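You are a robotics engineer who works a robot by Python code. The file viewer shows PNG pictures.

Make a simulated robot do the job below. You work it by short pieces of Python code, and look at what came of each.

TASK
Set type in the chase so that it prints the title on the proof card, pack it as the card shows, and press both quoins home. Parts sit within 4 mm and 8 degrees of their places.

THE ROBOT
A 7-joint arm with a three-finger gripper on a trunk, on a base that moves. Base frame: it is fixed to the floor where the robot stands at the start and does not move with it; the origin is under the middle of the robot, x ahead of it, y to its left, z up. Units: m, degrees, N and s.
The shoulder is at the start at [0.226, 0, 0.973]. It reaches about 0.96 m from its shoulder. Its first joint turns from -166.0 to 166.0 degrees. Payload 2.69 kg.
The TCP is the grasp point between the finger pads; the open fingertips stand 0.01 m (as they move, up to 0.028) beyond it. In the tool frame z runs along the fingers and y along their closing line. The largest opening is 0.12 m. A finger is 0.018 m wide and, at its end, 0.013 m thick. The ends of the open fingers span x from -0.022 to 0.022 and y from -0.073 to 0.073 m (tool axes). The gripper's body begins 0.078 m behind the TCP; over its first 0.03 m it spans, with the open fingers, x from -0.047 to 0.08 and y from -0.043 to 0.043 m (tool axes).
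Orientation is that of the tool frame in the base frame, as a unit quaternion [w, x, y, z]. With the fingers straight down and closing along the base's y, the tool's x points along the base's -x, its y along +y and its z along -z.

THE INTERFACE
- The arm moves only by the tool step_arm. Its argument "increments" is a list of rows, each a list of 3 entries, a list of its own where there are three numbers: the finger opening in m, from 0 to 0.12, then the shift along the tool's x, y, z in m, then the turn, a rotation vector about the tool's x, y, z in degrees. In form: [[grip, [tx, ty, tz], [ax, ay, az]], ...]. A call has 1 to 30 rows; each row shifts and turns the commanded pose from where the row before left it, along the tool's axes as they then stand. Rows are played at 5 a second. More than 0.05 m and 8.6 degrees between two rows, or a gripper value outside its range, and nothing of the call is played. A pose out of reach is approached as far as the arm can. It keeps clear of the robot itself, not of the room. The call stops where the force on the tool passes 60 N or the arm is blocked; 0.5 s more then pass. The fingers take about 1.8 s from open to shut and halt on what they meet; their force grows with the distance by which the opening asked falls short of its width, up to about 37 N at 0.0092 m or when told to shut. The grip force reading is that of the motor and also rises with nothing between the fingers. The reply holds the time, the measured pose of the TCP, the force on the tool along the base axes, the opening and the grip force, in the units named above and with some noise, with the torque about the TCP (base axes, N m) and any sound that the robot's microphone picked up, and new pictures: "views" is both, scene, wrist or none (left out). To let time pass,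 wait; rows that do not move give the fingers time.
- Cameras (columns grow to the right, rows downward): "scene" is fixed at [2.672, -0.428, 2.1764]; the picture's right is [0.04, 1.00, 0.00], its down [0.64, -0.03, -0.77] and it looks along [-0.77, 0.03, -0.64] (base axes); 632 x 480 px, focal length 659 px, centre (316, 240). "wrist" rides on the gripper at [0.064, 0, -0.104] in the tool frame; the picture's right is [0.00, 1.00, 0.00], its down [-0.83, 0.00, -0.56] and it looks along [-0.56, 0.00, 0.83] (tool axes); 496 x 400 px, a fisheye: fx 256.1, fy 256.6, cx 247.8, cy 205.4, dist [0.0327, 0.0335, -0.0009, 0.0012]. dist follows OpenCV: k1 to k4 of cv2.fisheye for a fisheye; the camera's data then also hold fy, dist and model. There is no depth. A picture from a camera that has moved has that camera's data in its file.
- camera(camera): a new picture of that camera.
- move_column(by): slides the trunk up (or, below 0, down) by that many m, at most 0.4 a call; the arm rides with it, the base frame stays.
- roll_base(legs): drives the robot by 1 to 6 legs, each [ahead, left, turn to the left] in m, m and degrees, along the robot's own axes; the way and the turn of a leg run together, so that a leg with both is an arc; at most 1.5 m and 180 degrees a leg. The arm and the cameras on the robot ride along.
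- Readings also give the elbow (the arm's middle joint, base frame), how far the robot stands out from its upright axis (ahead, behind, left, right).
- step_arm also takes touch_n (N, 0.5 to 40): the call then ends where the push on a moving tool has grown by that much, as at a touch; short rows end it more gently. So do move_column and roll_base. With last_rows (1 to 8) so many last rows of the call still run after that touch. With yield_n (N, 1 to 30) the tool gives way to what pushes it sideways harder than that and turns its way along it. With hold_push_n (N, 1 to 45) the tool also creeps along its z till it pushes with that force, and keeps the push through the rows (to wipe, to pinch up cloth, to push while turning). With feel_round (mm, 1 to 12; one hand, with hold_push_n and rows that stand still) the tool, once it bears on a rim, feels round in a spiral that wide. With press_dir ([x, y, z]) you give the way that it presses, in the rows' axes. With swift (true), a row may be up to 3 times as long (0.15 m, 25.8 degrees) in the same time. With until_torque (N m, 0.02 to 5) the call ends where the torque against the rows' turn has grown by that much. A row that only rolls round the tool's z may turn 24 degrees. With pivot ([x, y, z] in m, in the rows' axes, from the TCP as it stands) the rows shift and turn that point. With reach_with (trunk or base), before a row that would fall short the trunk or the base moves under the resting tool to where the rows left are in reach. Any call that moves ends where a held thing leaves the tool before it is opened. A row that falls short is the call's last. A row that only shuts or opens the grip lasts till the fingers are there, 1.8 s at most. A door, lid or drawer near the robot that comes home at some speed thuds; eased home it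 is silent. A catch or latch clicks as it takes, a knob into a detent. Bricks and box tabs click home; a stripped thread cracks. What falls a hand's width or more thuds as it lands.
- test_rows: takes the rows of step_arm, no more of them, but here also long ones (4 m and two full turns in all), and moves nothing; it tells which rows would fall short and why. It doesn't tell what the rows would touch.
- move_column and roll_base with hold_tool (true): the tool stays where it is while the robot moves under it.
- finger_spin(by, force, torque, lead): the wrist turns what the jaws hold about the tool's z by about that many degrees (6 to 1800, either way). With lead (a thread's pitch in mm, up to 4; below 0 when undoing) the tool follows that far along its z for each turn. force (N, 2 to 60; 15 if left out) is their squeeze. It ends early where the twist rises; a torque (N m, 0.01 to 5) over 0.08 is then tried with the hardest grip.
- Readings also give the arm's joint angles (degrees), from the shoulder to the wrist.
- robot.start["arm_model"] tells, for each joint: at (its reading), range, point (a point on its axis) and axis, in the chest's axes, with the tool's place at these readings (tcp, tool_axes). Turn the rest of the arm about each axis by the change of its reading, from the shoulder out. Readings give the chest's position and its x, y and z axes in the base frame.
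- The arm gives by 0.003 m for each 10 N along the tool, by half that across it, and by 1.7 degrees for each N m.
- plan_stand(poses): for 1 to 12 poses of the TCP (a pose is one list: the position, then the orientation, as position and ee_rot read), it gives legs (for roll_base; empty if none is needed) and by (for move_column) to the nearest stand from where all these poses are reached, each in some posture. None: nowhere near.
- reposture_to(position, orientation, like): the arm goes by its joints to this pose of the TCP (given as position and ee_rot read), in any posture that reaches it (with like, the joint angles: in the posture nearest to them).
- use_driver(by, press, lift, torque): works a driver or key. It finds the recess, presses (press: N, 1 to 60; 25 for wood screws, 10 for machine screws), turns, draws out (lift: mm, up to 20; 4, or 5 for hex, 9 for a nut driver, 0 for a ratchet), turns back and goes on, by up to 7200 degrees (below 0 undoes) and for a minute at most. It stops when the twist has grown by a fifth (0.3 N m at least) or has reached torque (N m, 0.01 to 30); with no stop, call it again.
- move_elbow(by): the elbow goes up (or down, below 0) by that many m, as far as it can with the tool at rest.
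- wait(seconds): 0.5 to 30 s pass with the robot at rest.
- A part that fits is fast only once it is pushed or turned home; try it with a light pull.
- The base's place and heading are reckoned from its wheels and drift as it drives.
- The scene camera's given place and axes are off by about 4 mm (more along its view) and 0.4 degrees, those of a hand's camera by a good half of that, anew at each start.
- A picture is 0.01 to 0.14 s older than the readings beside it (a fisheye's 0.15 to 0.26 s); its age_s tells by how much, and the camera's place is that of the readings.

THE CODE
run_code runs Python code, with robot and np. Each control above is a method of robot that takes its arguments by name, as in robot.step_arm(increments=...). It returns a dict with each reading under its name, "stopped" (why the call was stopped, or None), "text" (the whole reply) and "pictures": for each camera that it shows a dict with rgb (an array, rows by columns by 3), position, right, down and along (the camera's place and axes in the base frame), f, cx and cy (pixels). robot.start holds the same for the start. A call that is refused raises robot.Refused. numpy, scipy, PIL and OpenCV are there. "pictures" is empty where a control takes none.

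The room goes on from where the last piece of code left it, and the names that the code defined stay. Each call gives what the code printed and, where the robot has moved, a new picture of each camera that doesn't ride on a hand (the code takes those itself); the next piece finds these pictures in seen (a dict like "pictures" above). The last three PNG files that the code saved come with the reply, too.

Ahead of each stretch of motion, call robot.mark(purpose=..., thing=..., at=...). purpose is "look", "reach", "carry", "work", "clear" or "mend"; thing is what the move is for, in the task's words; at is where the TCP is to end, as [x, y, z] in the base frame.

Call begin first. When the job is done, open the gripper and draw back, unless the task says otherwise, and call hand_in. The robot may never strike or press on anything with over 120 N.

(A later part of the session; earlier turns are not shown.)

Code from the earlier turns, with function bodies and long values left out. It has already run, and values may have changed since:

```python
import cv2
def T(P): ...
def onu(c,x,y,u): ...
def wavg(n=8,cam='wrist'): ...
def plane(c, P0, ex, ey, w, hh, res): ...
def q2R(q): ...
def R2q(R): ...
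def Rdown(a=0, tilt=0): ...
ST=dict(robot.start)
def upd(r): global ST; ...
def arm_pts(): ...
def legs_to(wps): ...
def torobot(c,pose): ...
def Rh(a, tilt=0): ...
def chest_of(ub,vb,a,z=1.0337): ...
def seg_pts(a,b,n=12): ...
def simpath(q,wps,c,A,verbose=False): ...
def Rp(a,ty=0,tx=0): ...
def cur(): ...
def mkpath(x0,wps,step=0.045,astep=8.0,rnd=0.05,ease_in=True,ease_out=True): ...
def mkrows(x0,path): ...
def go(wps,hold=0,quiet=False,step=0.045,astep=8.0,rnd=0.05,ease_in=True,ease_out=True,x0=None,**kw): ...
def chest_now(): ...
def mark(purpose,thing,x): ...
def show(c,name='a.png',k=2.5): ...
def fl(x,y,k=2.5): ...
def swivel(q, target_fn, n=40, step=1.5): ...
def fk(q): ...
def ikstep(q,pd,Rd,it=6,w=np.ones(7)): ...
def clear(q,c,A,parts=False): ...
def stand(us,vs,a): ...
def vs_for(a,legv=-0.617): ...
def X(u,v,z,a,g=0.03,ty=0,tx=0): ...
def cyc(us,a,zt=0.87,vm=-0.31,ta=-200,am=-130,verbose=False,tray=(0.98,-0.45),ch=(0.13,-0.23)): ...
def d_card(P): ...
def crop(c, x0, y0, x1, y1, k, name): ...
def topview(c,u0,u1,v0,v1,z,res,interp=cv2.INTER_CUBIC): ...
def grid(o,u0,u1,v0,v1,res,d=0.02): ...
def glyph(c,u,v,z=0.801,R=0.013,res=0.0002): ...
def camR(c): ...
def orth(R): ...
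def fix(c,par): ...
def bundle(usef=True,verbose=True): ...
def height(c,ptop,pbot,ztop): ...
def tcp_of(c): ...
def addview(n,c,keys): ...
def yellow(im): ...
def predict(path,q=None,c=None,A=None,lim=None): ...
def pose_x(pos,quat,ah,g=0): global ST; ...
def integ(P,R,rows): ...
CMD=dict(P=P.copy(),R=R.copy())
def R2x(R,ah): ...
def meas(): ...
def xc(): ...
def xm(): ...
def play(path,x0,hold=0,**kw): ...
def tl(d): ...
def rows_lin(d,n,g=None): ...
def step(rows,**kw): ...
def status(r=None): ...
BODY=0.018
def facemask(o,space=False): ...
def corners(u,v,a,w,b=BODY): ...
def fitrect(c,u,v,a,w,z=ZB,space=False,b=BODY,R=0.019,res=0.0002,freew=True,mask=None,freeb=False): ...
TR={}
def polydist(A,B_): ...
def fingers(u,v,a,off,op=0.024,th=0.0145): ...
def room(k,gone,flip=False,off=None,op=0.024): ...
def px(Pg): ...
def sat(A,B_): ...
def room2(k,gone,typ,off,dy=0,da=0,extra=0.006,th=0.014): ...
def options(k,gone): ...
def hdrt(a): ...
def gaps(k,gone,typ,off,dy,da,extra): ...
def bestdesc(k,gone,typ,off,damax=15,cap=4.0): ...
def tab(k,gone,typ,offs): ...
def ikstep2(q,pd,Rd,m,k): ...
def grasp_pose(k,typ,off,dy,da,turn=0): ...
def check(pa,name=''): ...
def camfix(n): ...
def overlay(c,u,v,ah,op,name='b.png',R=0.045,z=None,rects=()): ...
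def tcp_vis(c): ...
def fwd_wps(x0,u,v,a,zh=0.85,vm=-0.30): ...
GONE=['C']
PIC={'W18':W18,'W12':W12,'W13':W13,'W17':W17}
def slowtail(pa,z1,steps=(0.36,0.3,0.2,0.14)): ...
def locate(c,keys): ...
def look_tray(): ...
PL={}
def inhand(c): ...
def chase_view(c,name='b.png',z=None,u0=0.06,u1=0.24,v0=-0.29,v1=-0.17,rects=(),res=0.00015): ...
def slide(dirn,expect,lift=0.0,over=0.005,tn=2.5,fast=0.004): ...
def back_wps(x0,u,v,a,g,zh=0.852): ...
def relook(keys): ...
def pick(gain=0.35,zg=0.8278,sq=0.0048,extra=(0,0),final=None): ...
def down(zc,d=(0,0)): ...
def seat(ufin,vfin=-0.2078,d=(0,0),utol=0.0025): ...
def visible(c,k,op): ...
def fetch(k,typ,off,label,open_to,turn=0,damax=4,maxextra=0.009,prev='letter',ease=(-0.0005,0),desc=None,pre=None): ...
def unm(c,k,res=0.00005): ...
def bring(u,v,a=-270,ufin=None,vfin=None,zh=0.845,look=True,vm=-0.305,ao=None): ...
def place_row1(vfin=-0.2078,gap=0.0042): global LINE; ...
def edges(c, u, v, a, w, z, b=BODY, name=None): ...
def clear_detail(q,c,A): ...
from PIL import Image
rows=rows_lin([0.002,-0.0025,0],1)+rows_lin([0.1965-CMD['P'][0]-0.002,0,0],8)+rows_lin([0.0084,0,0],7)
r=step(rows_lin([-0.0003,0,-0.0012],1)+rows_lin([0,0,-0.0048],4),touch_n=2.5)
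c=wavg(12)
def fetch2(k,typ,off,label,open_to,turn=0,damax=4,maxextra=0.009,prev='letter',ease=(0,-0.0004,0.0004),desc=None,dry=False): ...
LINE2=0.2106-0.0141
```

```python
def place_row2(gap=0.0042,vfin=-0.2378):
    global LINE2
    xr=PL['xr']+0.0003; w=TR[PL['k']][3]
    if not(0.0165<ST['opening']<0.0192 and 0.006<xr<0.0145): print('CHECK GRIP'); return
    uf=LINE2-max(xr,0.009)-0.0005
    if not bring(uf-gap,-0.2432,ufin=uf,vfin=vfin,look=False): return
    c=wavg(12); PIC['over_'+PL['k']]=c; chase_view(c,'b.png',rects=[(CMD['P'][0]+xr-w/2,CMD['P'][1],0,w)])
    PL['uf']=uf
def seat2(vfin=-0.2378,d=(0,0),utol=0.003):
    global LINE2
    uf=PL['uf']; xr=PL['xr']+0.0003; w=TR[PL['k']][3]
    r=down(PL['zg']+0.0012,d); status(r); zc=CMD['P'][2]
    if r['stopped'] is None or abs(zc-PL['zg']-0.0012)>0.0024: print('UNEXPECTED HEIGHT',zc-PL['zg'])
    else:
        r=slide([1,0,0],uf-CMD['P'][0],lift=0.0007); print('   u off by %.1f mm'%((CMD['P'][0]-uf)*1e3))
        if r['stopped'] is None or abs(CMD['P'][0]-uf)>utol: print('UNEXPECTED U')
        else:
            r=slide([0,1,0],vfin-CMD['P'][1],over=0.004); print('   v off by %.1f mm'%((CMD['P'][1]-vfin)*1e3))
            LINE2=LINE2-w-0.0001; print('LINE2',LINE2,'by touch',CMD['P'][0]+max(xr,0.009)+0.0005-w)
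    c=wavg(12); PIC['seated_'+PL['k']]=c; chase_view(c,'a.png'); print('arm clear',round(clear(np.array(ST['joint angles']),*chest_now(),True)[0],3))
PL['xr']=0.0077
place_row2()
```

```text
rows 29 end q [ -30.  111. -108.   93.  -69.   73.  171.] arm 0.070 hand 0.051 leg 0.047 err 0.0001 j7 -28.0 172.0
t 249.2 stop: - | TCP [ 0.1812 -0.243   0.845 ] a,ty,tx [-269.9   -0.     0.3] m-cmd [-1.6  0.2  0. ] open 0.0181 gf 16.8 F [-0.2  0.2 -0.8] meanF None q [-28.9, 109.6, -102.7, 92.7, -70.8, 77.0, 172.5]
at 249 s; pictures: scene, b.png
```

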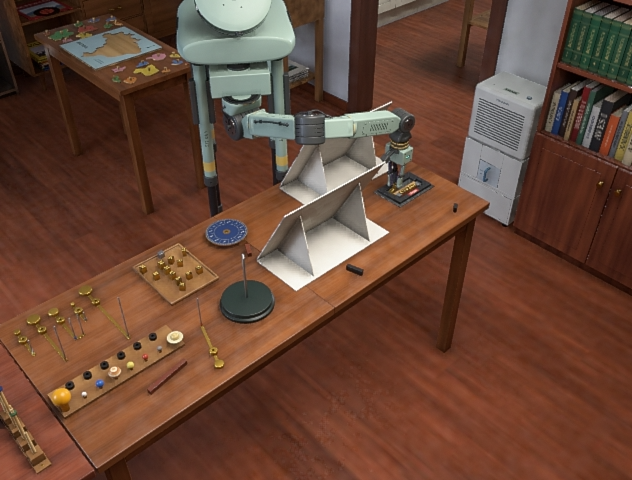

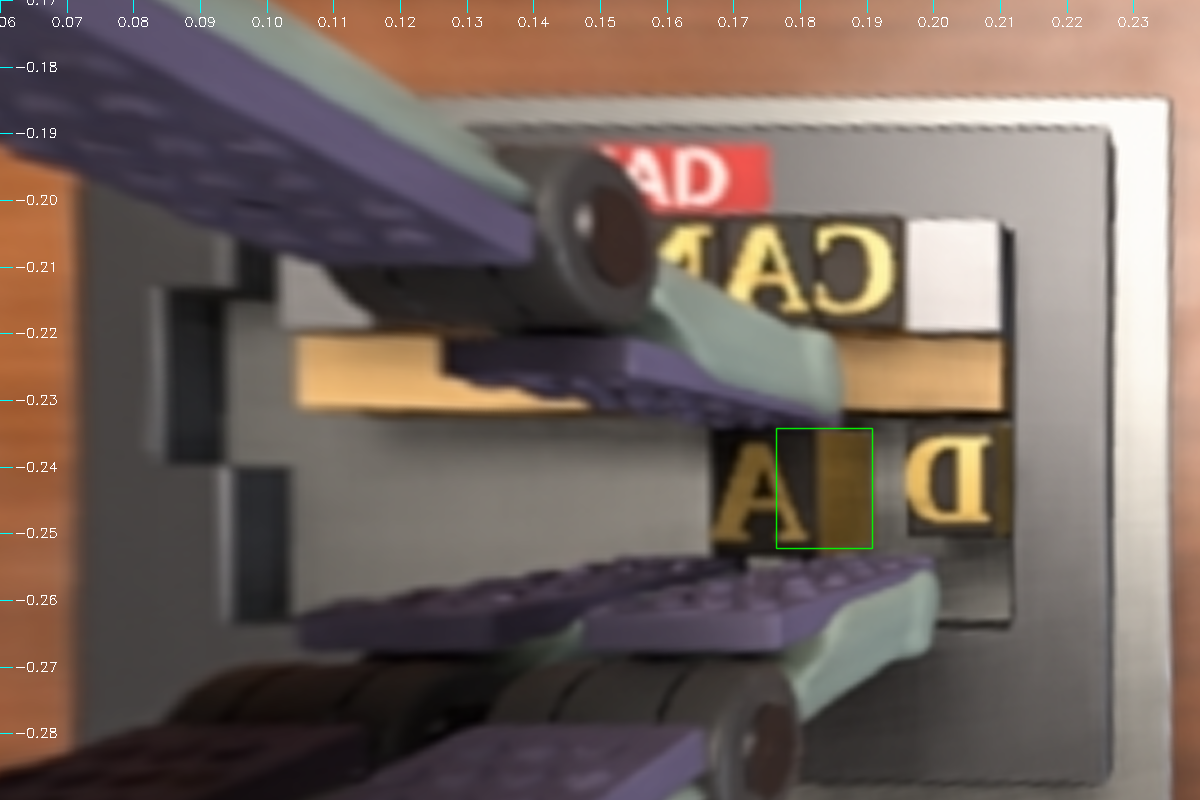

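```python
seat2(d=(0,-0.0012))
```

```text
t 251.2 stop: stopped in row 8: the force on the tool changed by as much a | TCP [ 0.1822 -0.2425  0.8301] a,ty,tx [-269.9   -0.1    0.3] m-cmd [-0.6  1.9  0. ] open 0.0181 gf 17.1 F [0.1 0.1 0.4] meanF None q [-29.3, 109.7, -105.2, 93.3, -70.7, 74.6, 172.5]
t 252.9 stop: stopped in row 6: the force on the tool changed by as much a | TCP [ 0.1875 -0.2437  0.8308] a,ty,tx [-269.9    0.     0.3] m-cmd [0.  0.7 0.1] open 0.0181 gf 16.6 F [-1.7  0.1  0.1] meanF None q [-28.5, 110.0, -105.0, 94.1, -70.7, 74.4, 172.5]
   u off by 0.5 mm
t 254.4 stop: stopped in row 5: the force on the tool changed by as much a | TCP [ 0.1873 -0.2386  0.831 ] a,ty,tx [-269.9   -0.     0.3] m-cmd [-0.2  0.   0.2] open 0.0181 gf 16.3 F [-0.  -0.8 -0.1] meanF None q [-28.7, 109.7, -105.2, 93.0, -70.6, 74.6, 171.7]
   v off by -0.8 mm
LINE2 0.18200000000000002 by touch 0.18259181356446397
arm clear 0.069
at 254 s; pictures: scene, a.png
```

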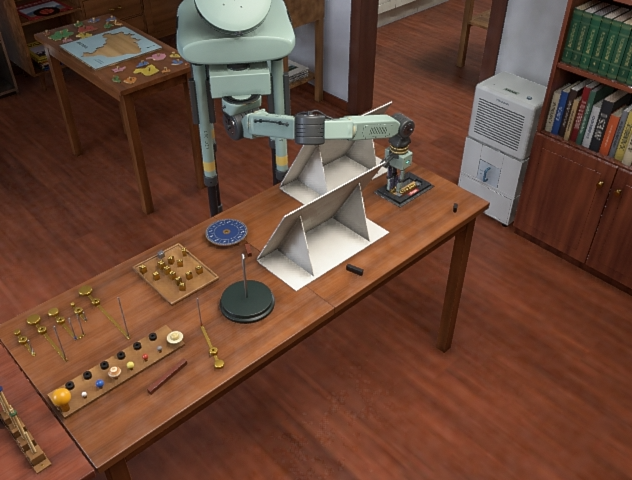

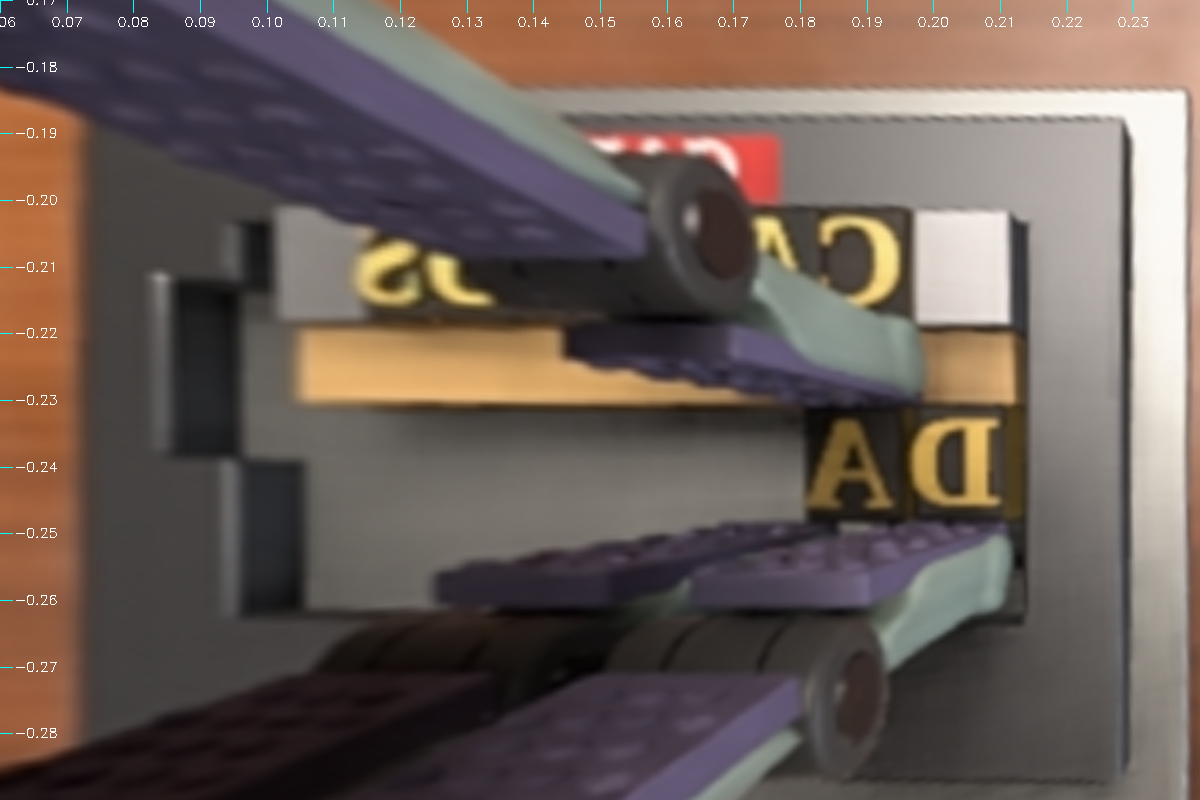

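```python
tab('sB',GONE,0,[1.5]); tab('sB',GONE,2,[1.5])
fetch2('sB',0,0.0018,'space',0.0210,prev='letter A',ease=(-0.0007,-0.0016,-0.0002))
```

```text
sB t 0 off 1.5 gap 5.0 dy -0.0 da -0 extra 10.1 [(5.0, 'sB', 0), (5.01, 'sB', 2), (5.06, 'sB', 1)]
  sB t 2 off 1.5 gap 5.0 dy -0.0 da -0 extra 10.1 [(5.0, 'sB', 0), (5.01, 'sB', 2), (5.06, 'sB', 1)]
sB gaps [(4.5, 'sB', 0), (4.5, 'sB', 1), (4.5, 'sB', 2)] pose 1.0012 -0.5179 -352 op 0.027
 rows 29 end q [ 90.  93. -86. 104. -86.  93. 152.] arm 0.070 hand 0.051 leg -0.008 err 0.0000 j7 150.0 172.0
t 255.3 stop: - | TCP [ 0.1857 -0.2402  0.8303] a,ty,tx [-270.     0.     0.3] m-cmd [-1.1  0.  -0.3] open 0.0203 gf 0.0 F [-0.   0.6  0.3] meanF None q [-28.9, 109.7, -105.2, 93.1, -70.7, 74.6, 172.0]
t 262.2 stop: - | TCP [ 1.0014 -0.5182  0.8437] a,ty,tx [-351.7    0.2   -0.1] m-cmd [-0.9 -1.5  0.2] open 0.0271 gf 0.0 F [-0.1  0.3 -0.5] meanF [-0.2  0.1 -0. ] q [90.1, 94.2, -87.1, 104.0, -85.1, 91.5, 151.2]
  located by [('A2', 0.5), ('R2', 0.4)] shift [-0.3  0.1  0.6]
  tip [ 1.0006 -0.5173  0.8163] a -351.6 wanted-tip mm [ 0.7 -0.6] wanted-cmd [-1.  -1.2] target fit-map [-0.5 -0.7] 0.4
  gaps now [(3.9, 'sB', 0), (5.1, 'sB', 1), (5.2, 'sB', 2), (12.2, 'A2', 2)]
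at 262 s; pictures: scene, b.png, a.png
```

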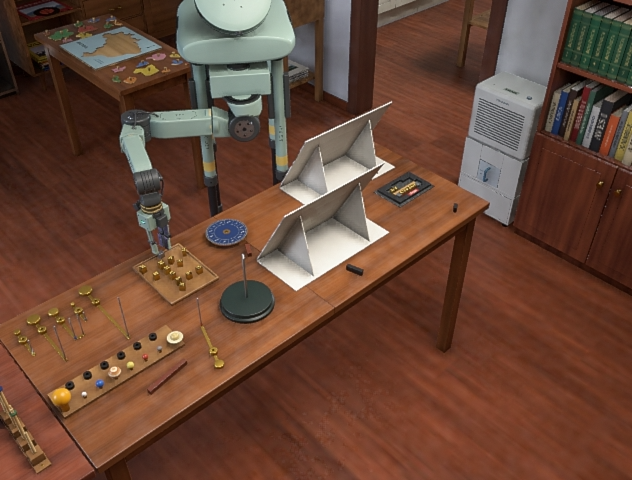

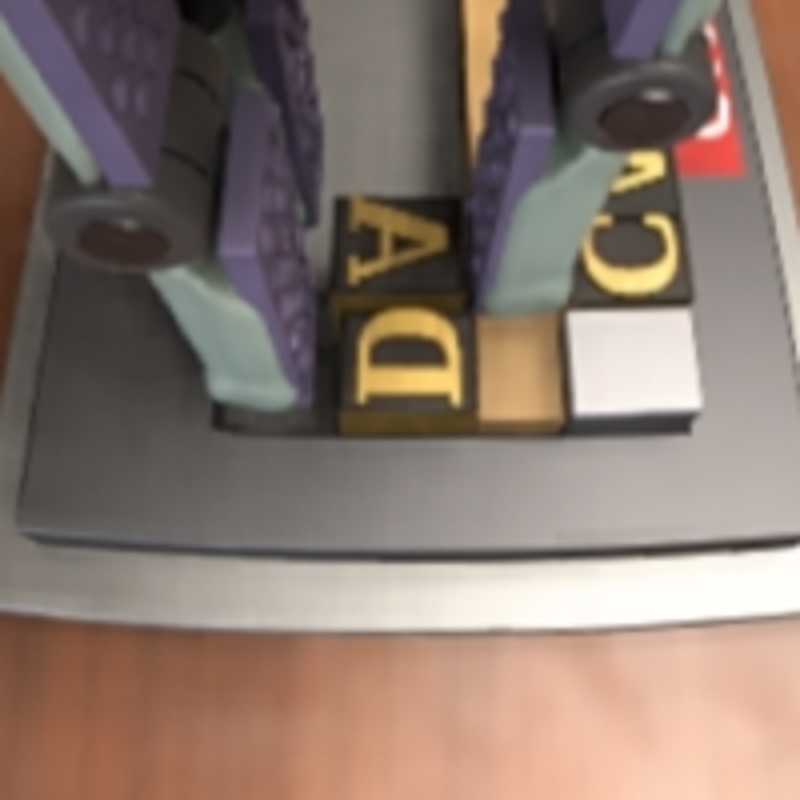

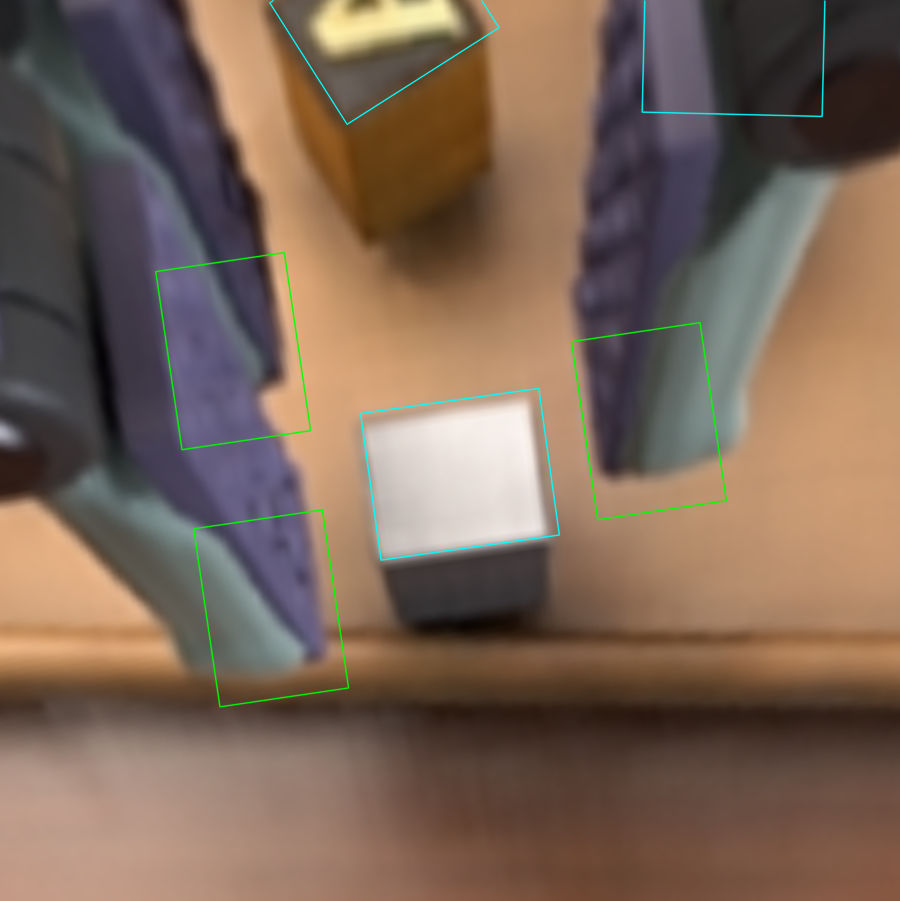

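```python
pick(gain=0.6,zg=0.8293,extra=(0,-0.0003)); print(PL['zg'])
```

```text
t 264.0 stop: - | TCP [ 1.0015 -0.5196  0.831 ] a,ty,tx [-351.7    0.3   -0. ] m-cmd [-1.2 -2.2  1.7] open 0.0271 gf 0.1 F [0.3 0.2 0.6] meanF None q [90.4, 93.4, -87.8, 104.3, -86.0, 91.1, 151.1]
t 264.9 stop: - | TCP [ 1.0003 -0.5197  0.8287] a,ty,tx [-351.8    0.3   -0.1] m-cmd [-2.3 -2.3 -0.6] open 0.018 gf 16.2 F [0.8 0.3 0.9] meanF [-0.6  0.3  0.3] q [90.4, 93.3, -87.9, 104.3, -86.1, 91.0, 151.2]
  near face at x = 9.9 mm
0.8286893250372404
at 265 s; pictures: scene, a.png, b.png
```

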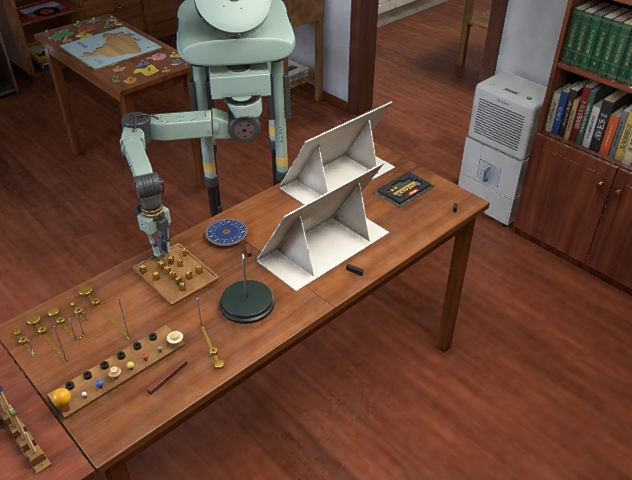

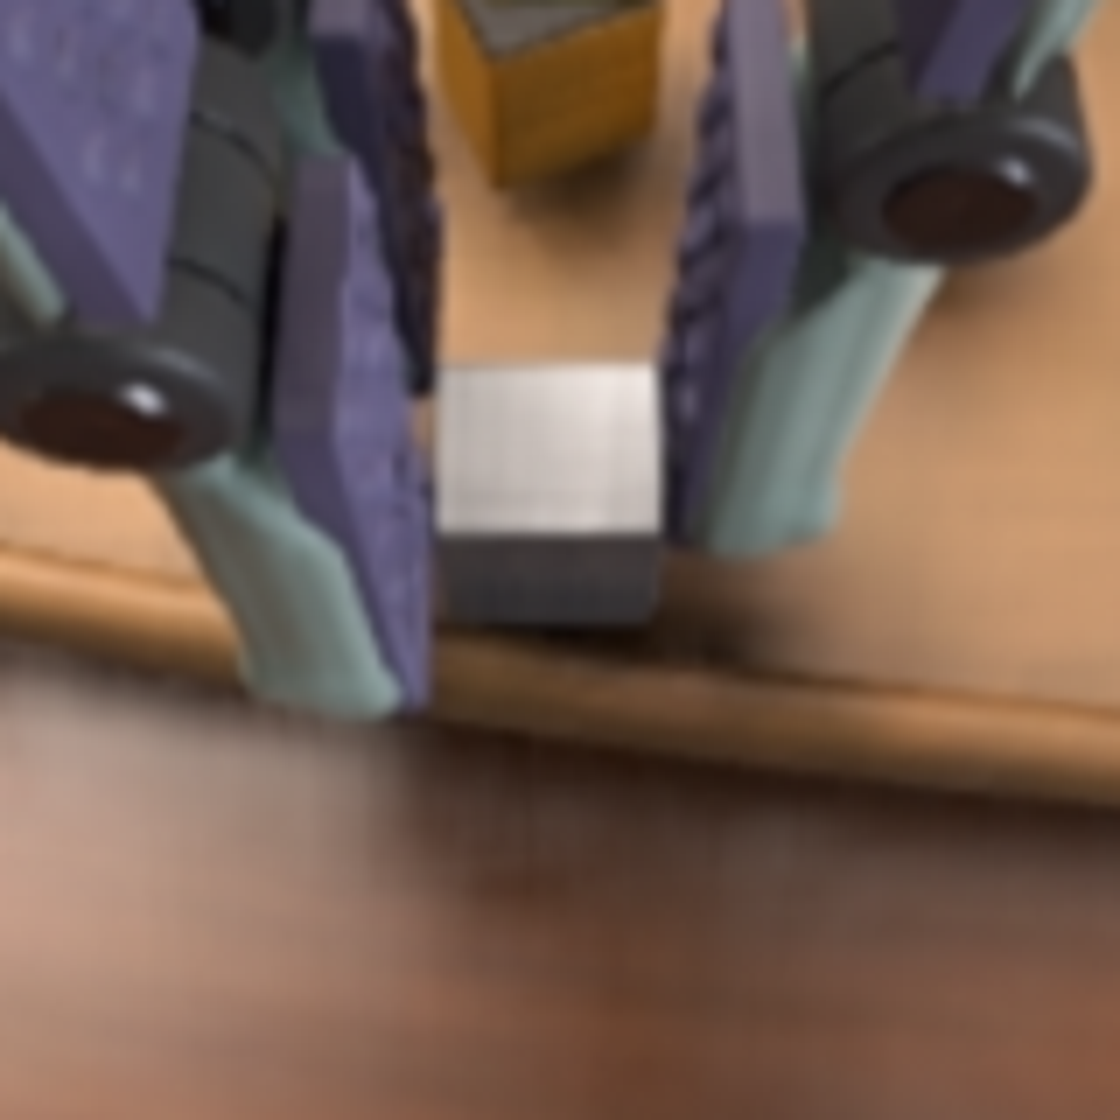

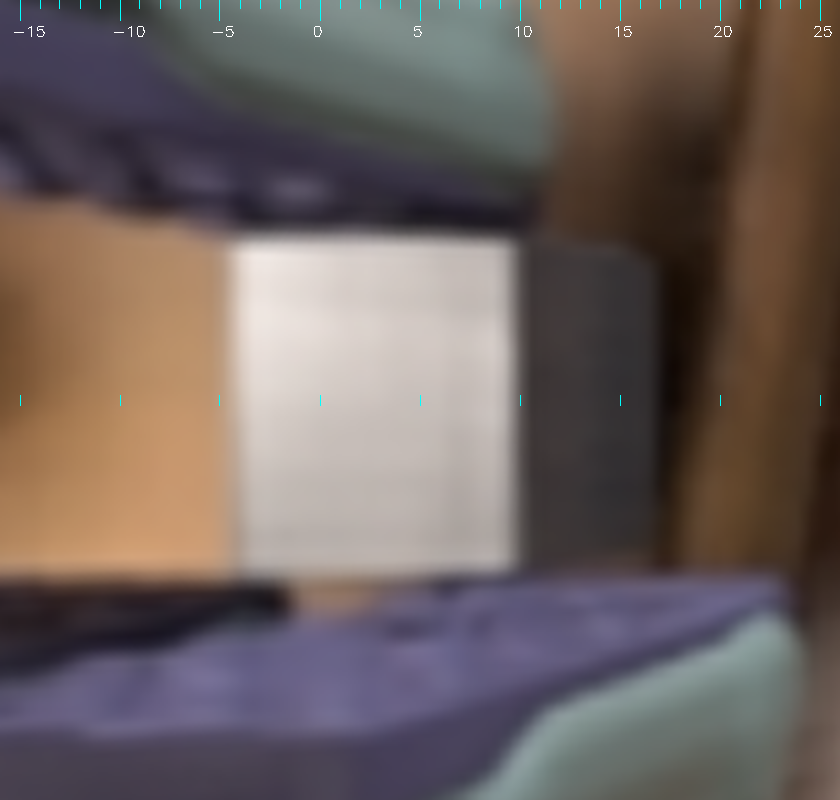

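```python
PL['xr']=0.0099
place_row2()
```

```text
rows 28 end q [ -32.  112. -108.   90.  -67.   73.  171.] arm 0.061 hand 0.051 leg -0.007 err 0.0001 j7 151.0 172.0
t 271.0 stop: - | TCP [ 0.1659 -0.2428  0.8461] a,ty,tx [-270.    -0.1    0.1] m-cmd [-1.2  0.4  1.1] open 0.018 gf 16.8 F [-0.2  0.2 -0.5] meanF None q [-31.5, 109.8, -103.1, 89.9, -69.9, 77.8, 172.2]
at 271 s; pictures: scene, b.png
```

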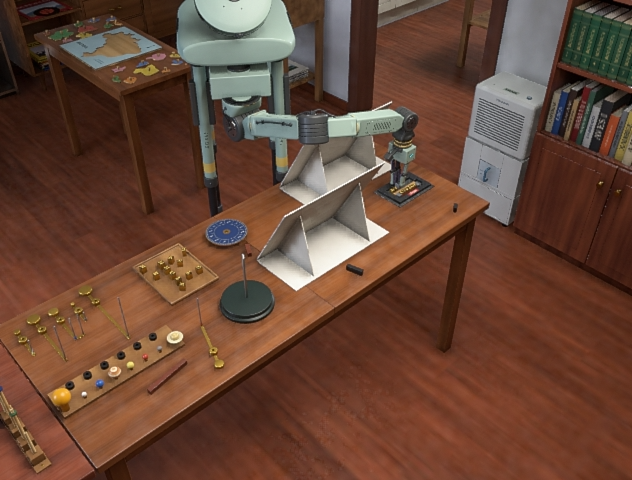

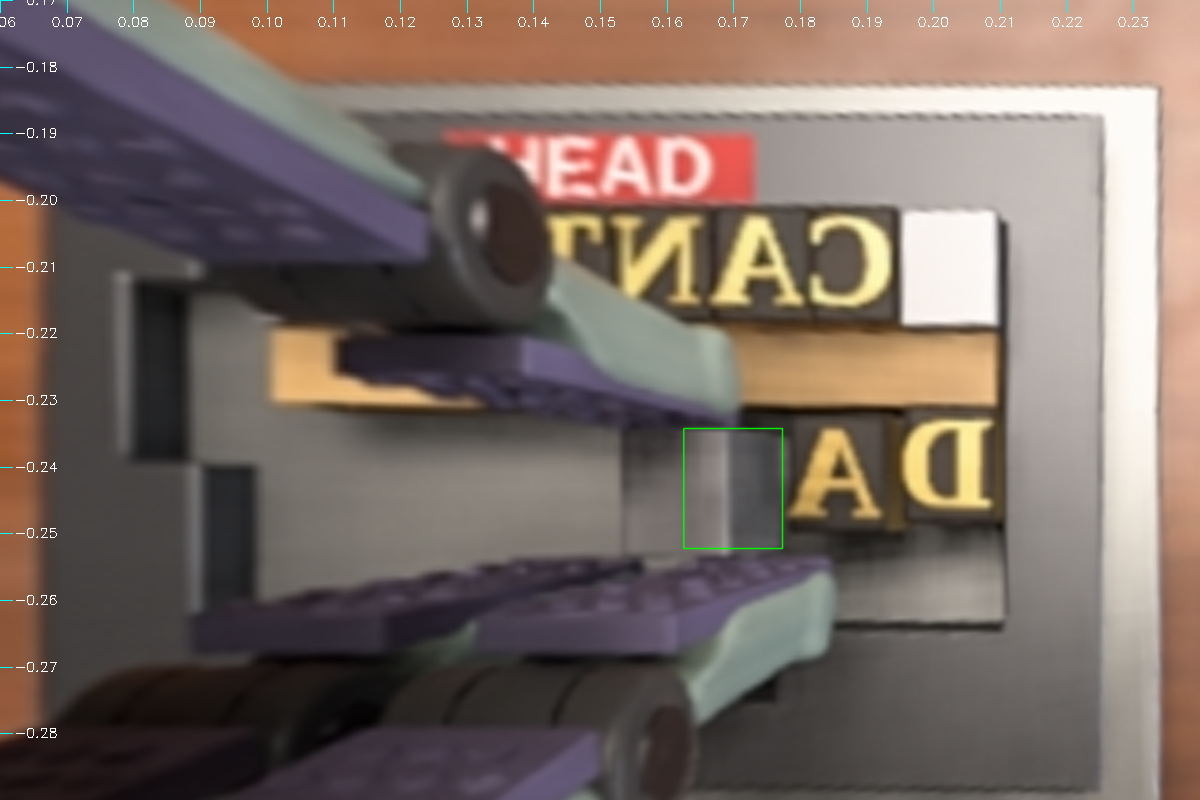

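```python
seat2(d=(-0.0018,-0.0008))
```

```text
t 273.0 stop: stopped in row 7: the force on the tool changed by as much a | TCP [ 0.1644 -0.243   0.8302] a,ty,tx [-270.    -0.2    0.1] m-cmd [-0.9  1.   0. ] open 0.018 gf 16.1 F [0.3 0.3 0.5] meanF None q [-32.0, 109.3, -104.9, 90.1, -70.2, 76.0, 172.4]
t 275.0 stop: stopped in row 8: the force on the tool changed by as much a | TCP [ 0.1716 -0.2433  0.831 ] a,ty,tx [-269.9   -0.1    0.1] m-cmd [0.  0.7 0.1] open 0.018 gf 16.7 F [-0.7 -1.   0.4] meanF None q [-30.9, 109.6, -104.7, 91.4, -70.2, 75.7, 172.5]
   u off by 0.3 mm
t 276.7 stop: stopped in row 6: the force on the tool changed by as much a | TCP [ 0.172  -0.2378  0.8306] a,ty,tx [-270.    -0.1    0. ] m-cmd [ 0.4  0.  -0.3] open 0.018 gf 16.4 F [-0.1 -1.5 -0.6] meanF None q [-31.1, 109.4, -104.8, 90.2, -70.1, 76.0, 171.6]
   v off by 0.0 mm
LINE2 0.16710000000000003 by touch 0.16750164044960317
arm clear 0.057
at 277 s; pictures: scene, a.png
```

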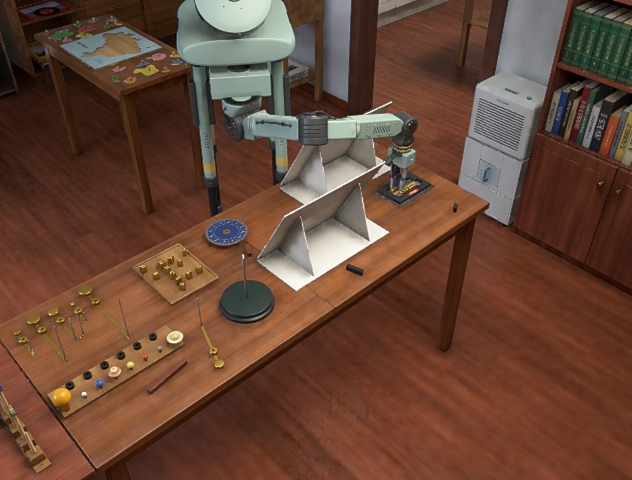

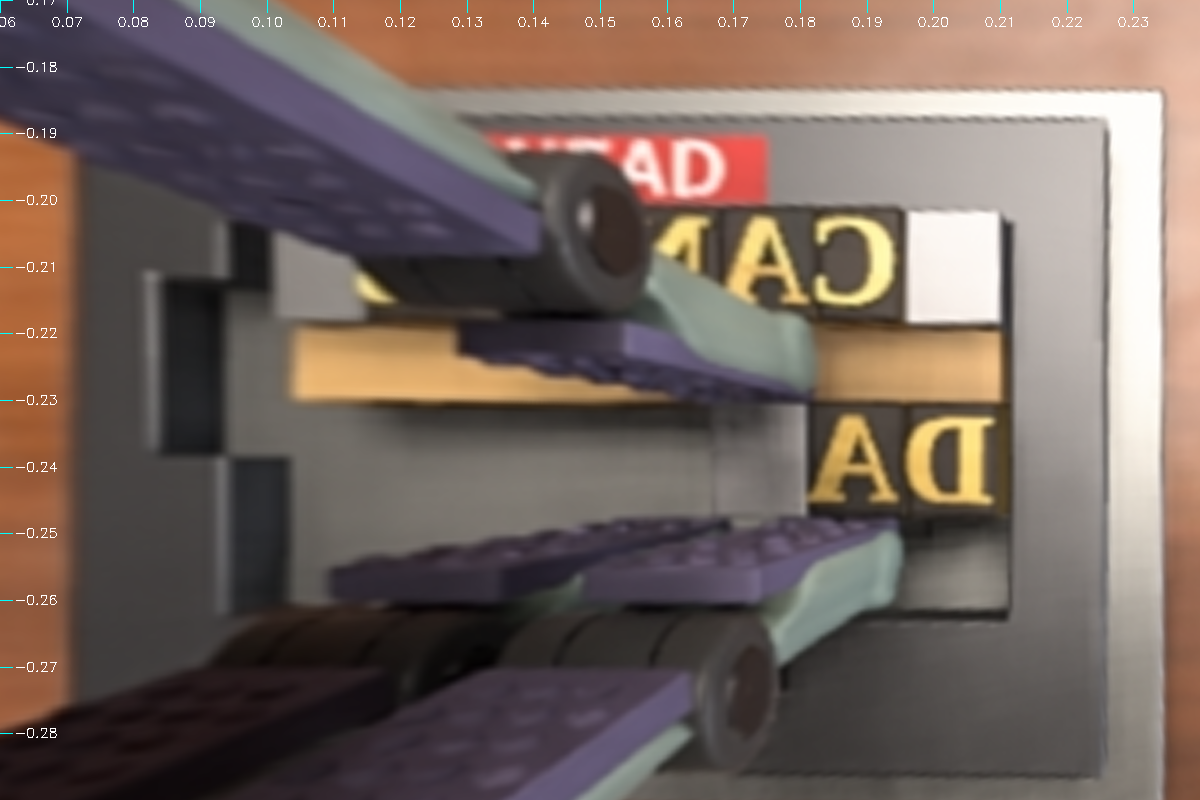

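```python
tab('S2',GONE,0,[-6,-5,-3,0,2,4,5,6])
tab('E',GONE,0,[1,2,3,5])
tab('R2',GONE,0,[1.5])
tab('R1',GONE,0,[-7,-6,-3,0,1.5,5,6])
tab('A2',GONE+['S2','E'],0,[-6,-3,0,1.5,5,6])
def traymap(name,extra=(),gone=None):
    gone=GONE if gone is None else gone
    u0,u1,v0,v1,res=0.91,1.11,-0.54,-0.30,0.00025
    o=np.full((int((v1-v0)/res),int((u1-u0)/res),3),235,np.uint8); o=grid(o,u0,u1,v0,v1,res,0.02)
    pp=lambda Pg:np.round(np.stack([(Pg[:,0]-u0)/res,(v1-Pg[:,1])/res],1)*16).astype(np.int32)
    for j in TR:
        if j in gone: continue
        cv2.polylines(o,[pp(corners(*TR[j]))],True,(0,0,0),1,cv2.LINE_AA,4); hd,rt=hdrt(TR[j][2]); p=np.array(TR[j][:2],float)
        cv2.polylines(o,[pp(np.array([p,p+0.009*hd]))],False,(255,0,0),2,cv2.LINE_AA,4); cv2.putText(o,j,tuple(int(t) for t in pp(p[None])[0]//16),0,0.6,(0,0,200),2)
    for F in extra:
        for f_ in F: cv2.polylines(o,[pp(np.array(f_))],True,(0,160,0),1,cv2.LINE_AA,4)
    Image.fromarray(o).save(name)
def FG(k,typ,off,dy,da,extra):
    u,v,a,w=TR[k]; ah=a+90*typ+da; size=BODY if typ%2==0 else w; hd,rt=hdrt(ah)
    return fingers(u+dy*hd[0],v+dy*hd[1],ah,off,size+extra,0.013)
traymap('a.png',[FG('S2',0,0.004,0,0,0.004),FG('R1',0,0.0015,0,0,0.004),FG('E',0,0.0025,0,0,0.006)])
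```

```text
S2 t 0 off -6 gap 0.7 dy 1.0 da -15 extra 5.5 [(0.7, 'S2', 2), (0.72, 'A2', 2), (2.07, 'H', 1)]
  S2 t 0 off -5 gap 0.6 dy 1.5 da -15 extra 6.3 [(0.61, 'S2', 2), (0.66, 'A2', 2), (2.9, 'H', 1)]
  S2 t 0 off -3 gap 0.5 dy 1.6 da -15 extra 6.2 [(0.5, 'S2', 2), (0.52, 'A2', 2), (2.98, 'S2', 1)]
  S2 t 0 off 0 gap 1.2 dy 2.3 da -15 extra 6.0 [(1.22, 'S2', 2), (1.26, 'A2', 2), (1.39, 'S2', 1)]
  S2 t 0 off 2 gap 1.0 dy 2.3 da -15 extra 6.3 [(1.03, 'S2', 1), (1.11, 'A2', 2), (3.19, 'S2', 2)]
  S2 t 0 off 4 gap 0.8 dy 1.9 da -15 extra 6.1 [(0.79, 'S2', 1), (0.81, 'A2', 2), (3.5, 'A2', 1)]
  S2 t 0 off 5 gap 0.6 dy 1.9 da -15 extra 6.2 [(0.62, 'S2', 1), (0.73, 'A2', 2), (3.28, 'A2', 1)]
  S2 t 0 off 6 gap 0.5 dy 1.7 da -15 extra 6.2 [(0.53, 'A2', 2), (0.54, 'S2', 1), (2.96, 'A2', 1)]
  E t 0 off 1 gap 5.0 dy 0.0 da 0 extra 10.0 [(5.01, 'E', 0), (5.01, 'E', 1), (5.01, 'E', 2)]
  E t 0 off 2 gap 5.0 dy 0.0 da 0 extra 10.0 [(5.01, 'E', 0), (5.01, 'E', 1), (5.02, 'E', 2)]
  E t 0 off 3 gap 5.0 dy -0.0 da -0 extra 10.2 [(5.03, 'E', 0), (5.03, 'E', 2), (5.09, 'E', 1)]
  E t 0 off 5 gap 5.0 dy 0.0 da 0 extra 10.0 [(5.02, 'E', 0), (5.02, 'E', 1), (5.03, 'E', 2)]
  R2 t 0 off 1.5 gap 5.0 dy 0.0 da 0 extra 10.0 [(5.0, 'R2', 1), (5.01, 'R2', 0), (5.02, 'R2', 2)]
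  R1 t 0 off -7 gap 2.2 dy -0.0 da 15 extra 9.6 [(2.19, 'F', 2), (3.59, 'R1', 2), (3.83, 'R1', 0)]
  R1 t 0 off -6 gap 1.2 dy 0.0 da 15 extra 7.5 [(1.19, 'F', 2), (2.58, 'R1', 0), (2.76, 'R1', 2)]
  R1 t 0 off -3 gap -1.8 dy 0.6 da 15 extra 1.1 [(-1.81, 'F', 2), (-0.39, 'R1', 0), (-0.07, 'R1', 2)]
  R1 t 0 off 0 gap 5.0 dy -9.0 da 1 extra 28.8 [(5.0, 'F', 2), (5.25, 'R1', 0), (11.61, 'G', 2)]
  R1 t 0 off 1.5 gap 5.0 dy -9.1 da 1 extra 28.5 [(5.0, 'F', 2), (5.02, 'R1', 0), (10.32, 'G', 2)]
  R1 t 0 off 5 gap 5.0 dy -9.2 da 1 extra 28.6 [(5.0, 'F', 2), (5.0, 'R1', 0), (6.62, 'G', 2)]
  R1 t 0 off 6 gap 5.0 dy -9.1 da 1 extra 28.5 [(5.0, 'F', 2), (5.02, 'R1', 0), (5.89, 'G', 2)]
  A2 t 0 off -6 gap -0.7 dy 2.0 da 0 extra 2.9 [(-0.7, 'M', 2), (-0.58, 'A2', 2), (2.81, 'A2', 1)]
  A2 t 0 off -3 gap -0.9 dy 2.2 da -15 extra 5.7 [(-0.95, 'A2', 2), (-0.93, 'M', 2), (2.09, 'A2', 1)]
  A2 t 0 off 0 gap -0.9 dy 2.3 da -15 extra 5.1 [(-0.95, 'A2', 2), (-0.53, 'M', 2), (0.93, 'A2', 1)]
  A2 t 0 off 1.5 gap 0.0 dy 1.5 da -15 extra 2.4 [(0.01, 'M', 2), (0.02, 'A2', 1), (0.36, 'A2', 2)]
  A2 t 0 off 5 gap -0.5 dy 2.3 da -15 extra 4.8 [(-0.46, 'A2', 1), (-0.43, 'M', 2), (3.24, 'A2', 0)]
  A2 t 0 off 6 gap -0.6 dy 2.3 da -15 extra 5.2 [(-0.6, 'M', 2), (-0.56, 'A2', 1), (3.64, 'A2', 0)]
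at 277 s; pictures: a.png
```

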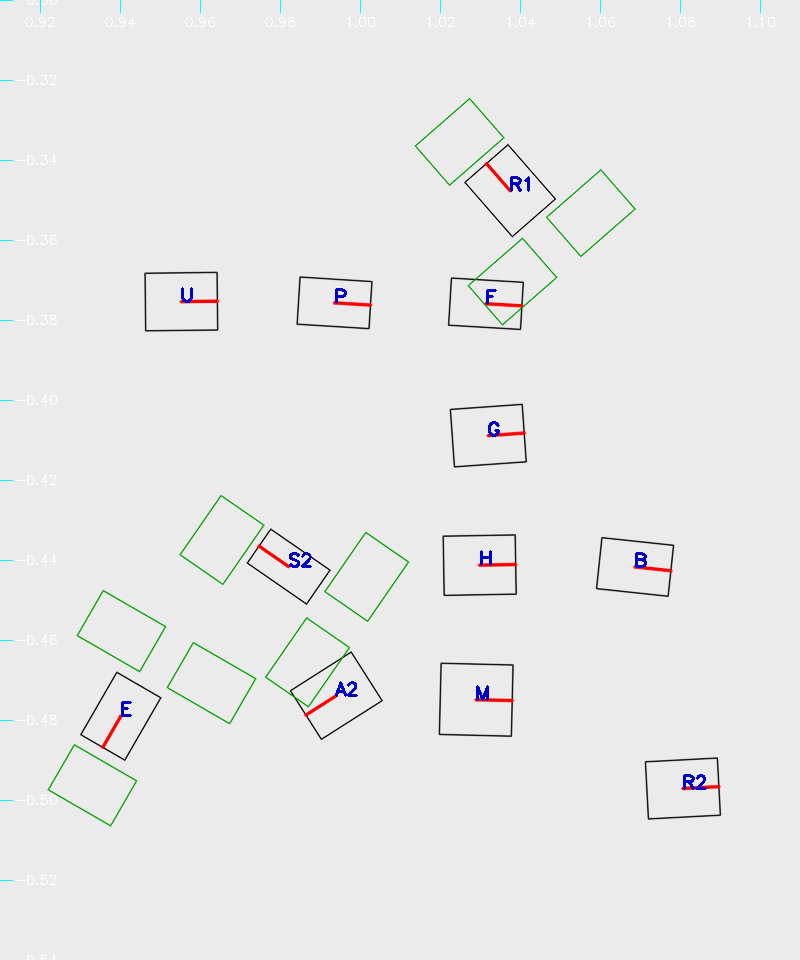

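```python
def scan(k,gone,offs,das,dys=(0,1,2,3),extras=(5,7,9)):
    out=[]
    for off in offs:
        best=[]
        for da in das:
            for dy in dys:
                for ex in extras:
                    gg=gaps(k,gone,0,off*1e-3,dy*1e-3,da,ex*1e-3); best.append((gg[0][0],da,dy,ex,[(float(x[0]),x[1],x[2]) for x in gg[:3]]))
        best.sort(key=lambda t:-t[0]); print(k,off,best[0])
scan('S2',GONE,[-7,-8,-9,-10,-11,-12,-13,-14],range(-15,21,5),dys=np.arange(-1,4,0.5))
scan('R1',GONE,[-7,-8,-9,-10,-11],range(0,21,5),dys=np.arange(-1,4,0.5))
scan('A2',GONE+['S2','E'],[-7,-9,-11,-13,-15,8,10,12],range(-20,21,5),dys=np.arange(-1,4,0.5))
```

```text
S2 -7 (np.float64(1.71), 20, np.float64(-1.0), 9, [(1.71, 'A2', 2), (2.28, 'S2', 0), (4.28, 'S2', 2)])
S2 -8 (np.float64(2.71), 20, np.float64(-0.5), 9, [(2.71, 'A2', 2), (2.87, 'S2', 0), (3.78, 'S2', 2)])
S2 -9 (np.float64(3.28), 20, np.float64(0.0), 9, [(3.28, 'S2', 2), (3.69, 'S2', 0), (3.71, 'A2', 2)])
S2 -10 (np.float64(3.56), 20, np.float64(-0.5), 9, [(3.56, 'S2', 0), (3.78, 'S2', 2), (4.71, 'A2', 2)])
S2 -11 (np.float64(3.86), 15, np.float64(-0.5), 9, [(3.86, 'A2', 2), (3.97, 'S2', 2), (4.07, 'S2', 0)])
S2 -12 (np.float64(3.97), 15, np.float64(-0.5), 9, [(3.97, 'S2', 2), (4.33, 'S2', 0), (4.7, 'G', 1)])
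S2 -13 (np.float64(4.11), 20, np.float64(-1.0), 9, [(4.11, 'S2', 0), (4.28, 'S2', 2), (5.82, 'G', 1)])
S2 -14 (np.float64(4.28), 20, np.float64(-1.0), 9, [(4.28, 'S2', 2), (4.46, 'S2', 0), (5.5, 'G', 1)])
R1 -7 (np.float64(2.66), 20, np.float64(0.0), 9, [(2.66, 'R1', 2), (3.0, 'R1', 0), (3.48, 'F', 2)])
R1 -8 (np.float64(3.19), 15, np.float64(-0.5), 9, [(3.19, 'F', 2), (3.3, 'R1', 0), (3.49, 'R1', 2)])
R1 -9 (np.float64(3.46), 15, np.float64(-0.5), 9, [(3.46, 'R1', 2), (3.56, 'R1', 0), (4.19, 'F', 2)])
R1 -10 (np.float64(3.77), 10, np.float64(-0.5), 9, [(3.77, 'F', 2), (3.9, 'R1', 2), (3.98, 'R1', 0)])
R1 -11 (np.float64(3.9), 10, np.float64(-0.5), 9, [(3.9, 'R1', 2), (4.15, 'R1', 0), (4.77, 'F', 2)])
A2 -7 (np.float64(0.84), 20, np.float64(-1.0), 7, [(0.84, 'M', 2), (1.12, 'A2', 0), (2.66, 'A2', 2)])
A2 -9 (np.float64(2.84), 20, np.float64(-0.5), 9, [(2.84, 'M', 2), (3.08, 'A2', 2), (3.22, 'A2', 0)])
A2 -11 (np.float64(3.43), 20, np.float64(-1.0), 9, [(3.43, 'A2', 0), (3.58, 'A2', 2), (4.84, 'M', 2)])
A2 -13 (np.float64(3.94), 15, np.float64(-1.0), 9, [(3.94, 'A2', 2), (4.11, 'A2', 0), (4.83, 'M', 2)])
A2 -15 (np.float64(4.35), 10, np.float64(-1.0), 9, [(4.35, 'A2', 0), (4.39, 'A2', 2), (4.71, 'M', 2)])
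A2 8 (np.float64(-0.43), -20, np.float64(1.0), 5, [(-0.43, 'M', 2), (-0.42, 'A2', 1), (2.23, 'M', 1)])
A2 10 (np.float64(-0.43), -20, np.float64(1.0), 5, [(-0.43, 'M', 2), (-0.42, 'A2', 1), (1.75, 'M', 1)])
A2 12 (np.float64(0.3), -20, np.float64(0.0), 5, [(0.3, 'M', 1), (0.58, 'A2', 1), (0.61, 'M', 2)])
at 277 s; pictures: none, as the robot has not moved
```

```python
fetch2('S2',0,-0.011,'letter S',0.0210,prev='space',ease=(-0.0003,-0.0016,-0.0002),desc=(-0.0005,14,0.009))
```

```text
S2 gaps [(3.47, 'A2', 2), (4.02, 'S2', 2), (4.1, 'S2', 0)] pose 0.9864 -0.4314 -200.7 op 0.027
 rows 28 end q [ 77.  87. -81.  99. -91. 100.   8.] arm 0.059 hand 0.054 leg 0.021 err 0.0000 j7 8.0 172.0
t 277.5 stop: - | TCP [ 0.1717 -0.2384  0.8314] a,ty,tx [-270.    -0.2    0. ] m-cmd [0.4 1.  0.7] open 0.0204 gf 0.1 F [ 1.  -1.5  0.2] meanF None q [-31.1, 109.4, -104.8, 90.4, -70.1, 76.0, 171.8]
t 283.6 stop: - | TCP [ 0.9891 -0.4317  0.8433] a,ty,tx [-200.6   -0.2   -0.1] m-cmd [ 1.7 -1.5 -0.2] open 0.0264 gf 0.0 F [ 0.6 -0.8 -1. ] meanF [-0.1  0.1  0. ] q [77.8, 92.4, -85.0, 99.2, -86.9, 94.5, 7.5]
  located by [('B', 1.3), ('F', 0.4), ('P', 0.1), ('S2', 4.4), ('U', 0.6)] shift [-2.  -0.5  0.6]
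  tip [ 0.9869 -0.4323  0.8162] a -200.5 wanted-tip mm [-0.6  0.9] wanted-cmd [-1.  -1.2] target fit-map [-0.5 -1.6] 3.5
  gaps now [(2.8, 'S2', 0), (2.9, 'A2', 2), (4.6, 'S2', 2), (5.5, 'G', 1)]
at 284 s; pictures: scene, b.png, a.png
```

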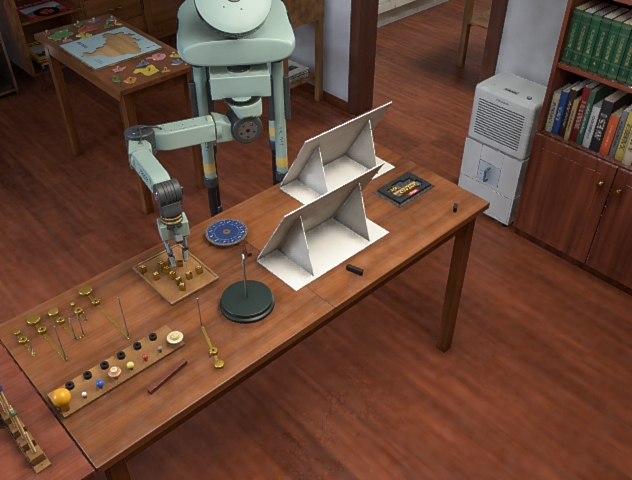

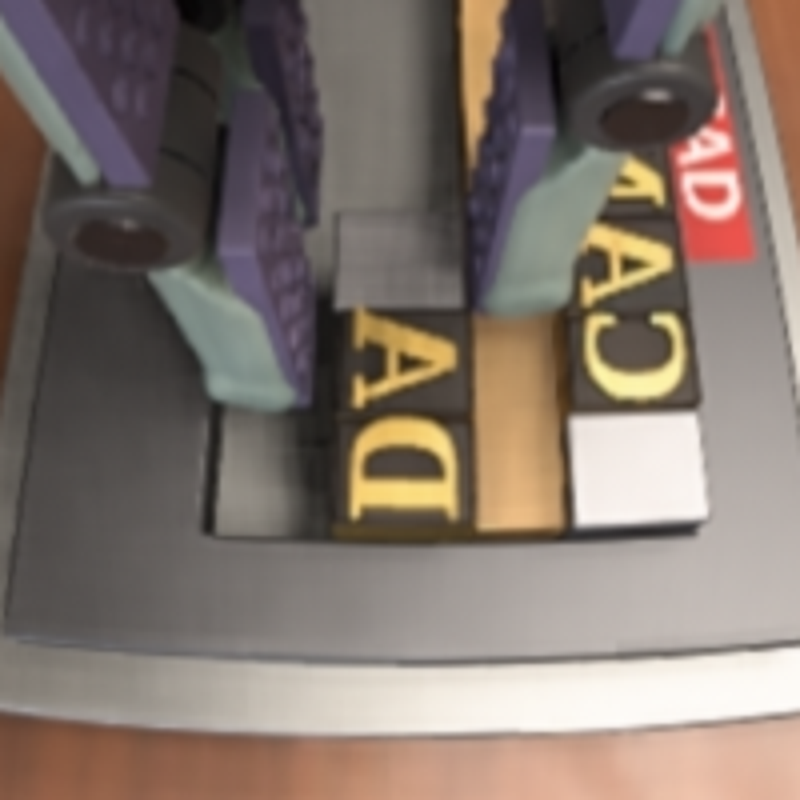

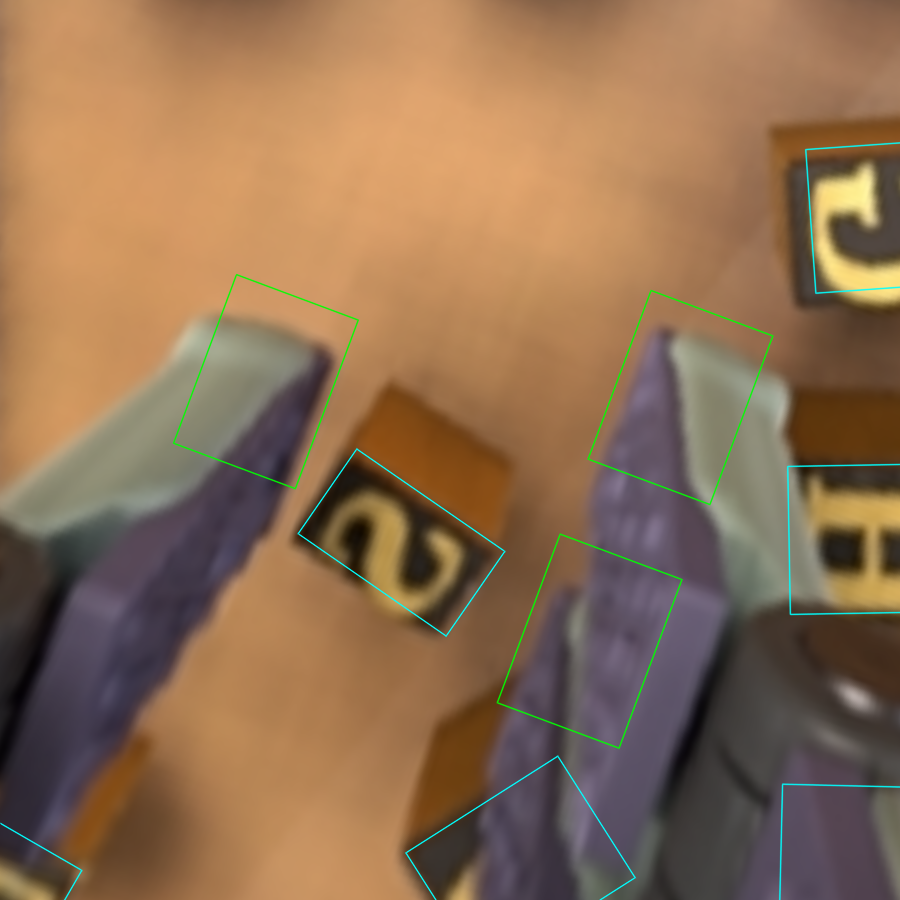

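```python
u,v,a=grasp_pose('S2',0,-0.0075,0.0003,4)
print(u,v,a,gaps('S2',GONE,0,-0.0075,0.0003,4,0.006)[:3])
PL['off']=-0.0075
pick(gain=0.7,zg=0.8293,final=(u,v,a,0.0238)); print(PL['zg'])
```

```text
0.9856092304286951 -0.43492427784230175 -210.67382414464797 [(np.float64(-2.17), 'A2', 2), (np.float64(2.43), 'S2', 2), (np.float64(3.17), 'S2', 0)]
t 285.5 stop: - | TCP [ 0.9876 -0.4305  0.83  ] a,ty,tx [-200.5   -0.2   -0.1] m-cmd [ 0.6 -0.9  0.7] open 0.0264 gf 0.2 F [ 0.2  0.4 -0.2] meanF None q [77.8, 91.4, -86.2, 99.6, -88.1, 93.5, 7.8]
t 287.4 stop: - | TCP [ 0.9864 -0.4345  0.8297] a,ty,tx [-210.4   -0.1   -0.1] m-cmd [ 0.1 -1.4  0.4] open 0.0187 gf 16.8 F [0.3 0.7 0.1] meanF [-0.1  0.1  0. ] q [78.5, 91.6, -86.3, 100.3, -87.9, 93.3, 17.6]
  near face at x = -4.4 mm
0.8297217830797081
at 287 s; pictures: scene, a.png, b.png
```

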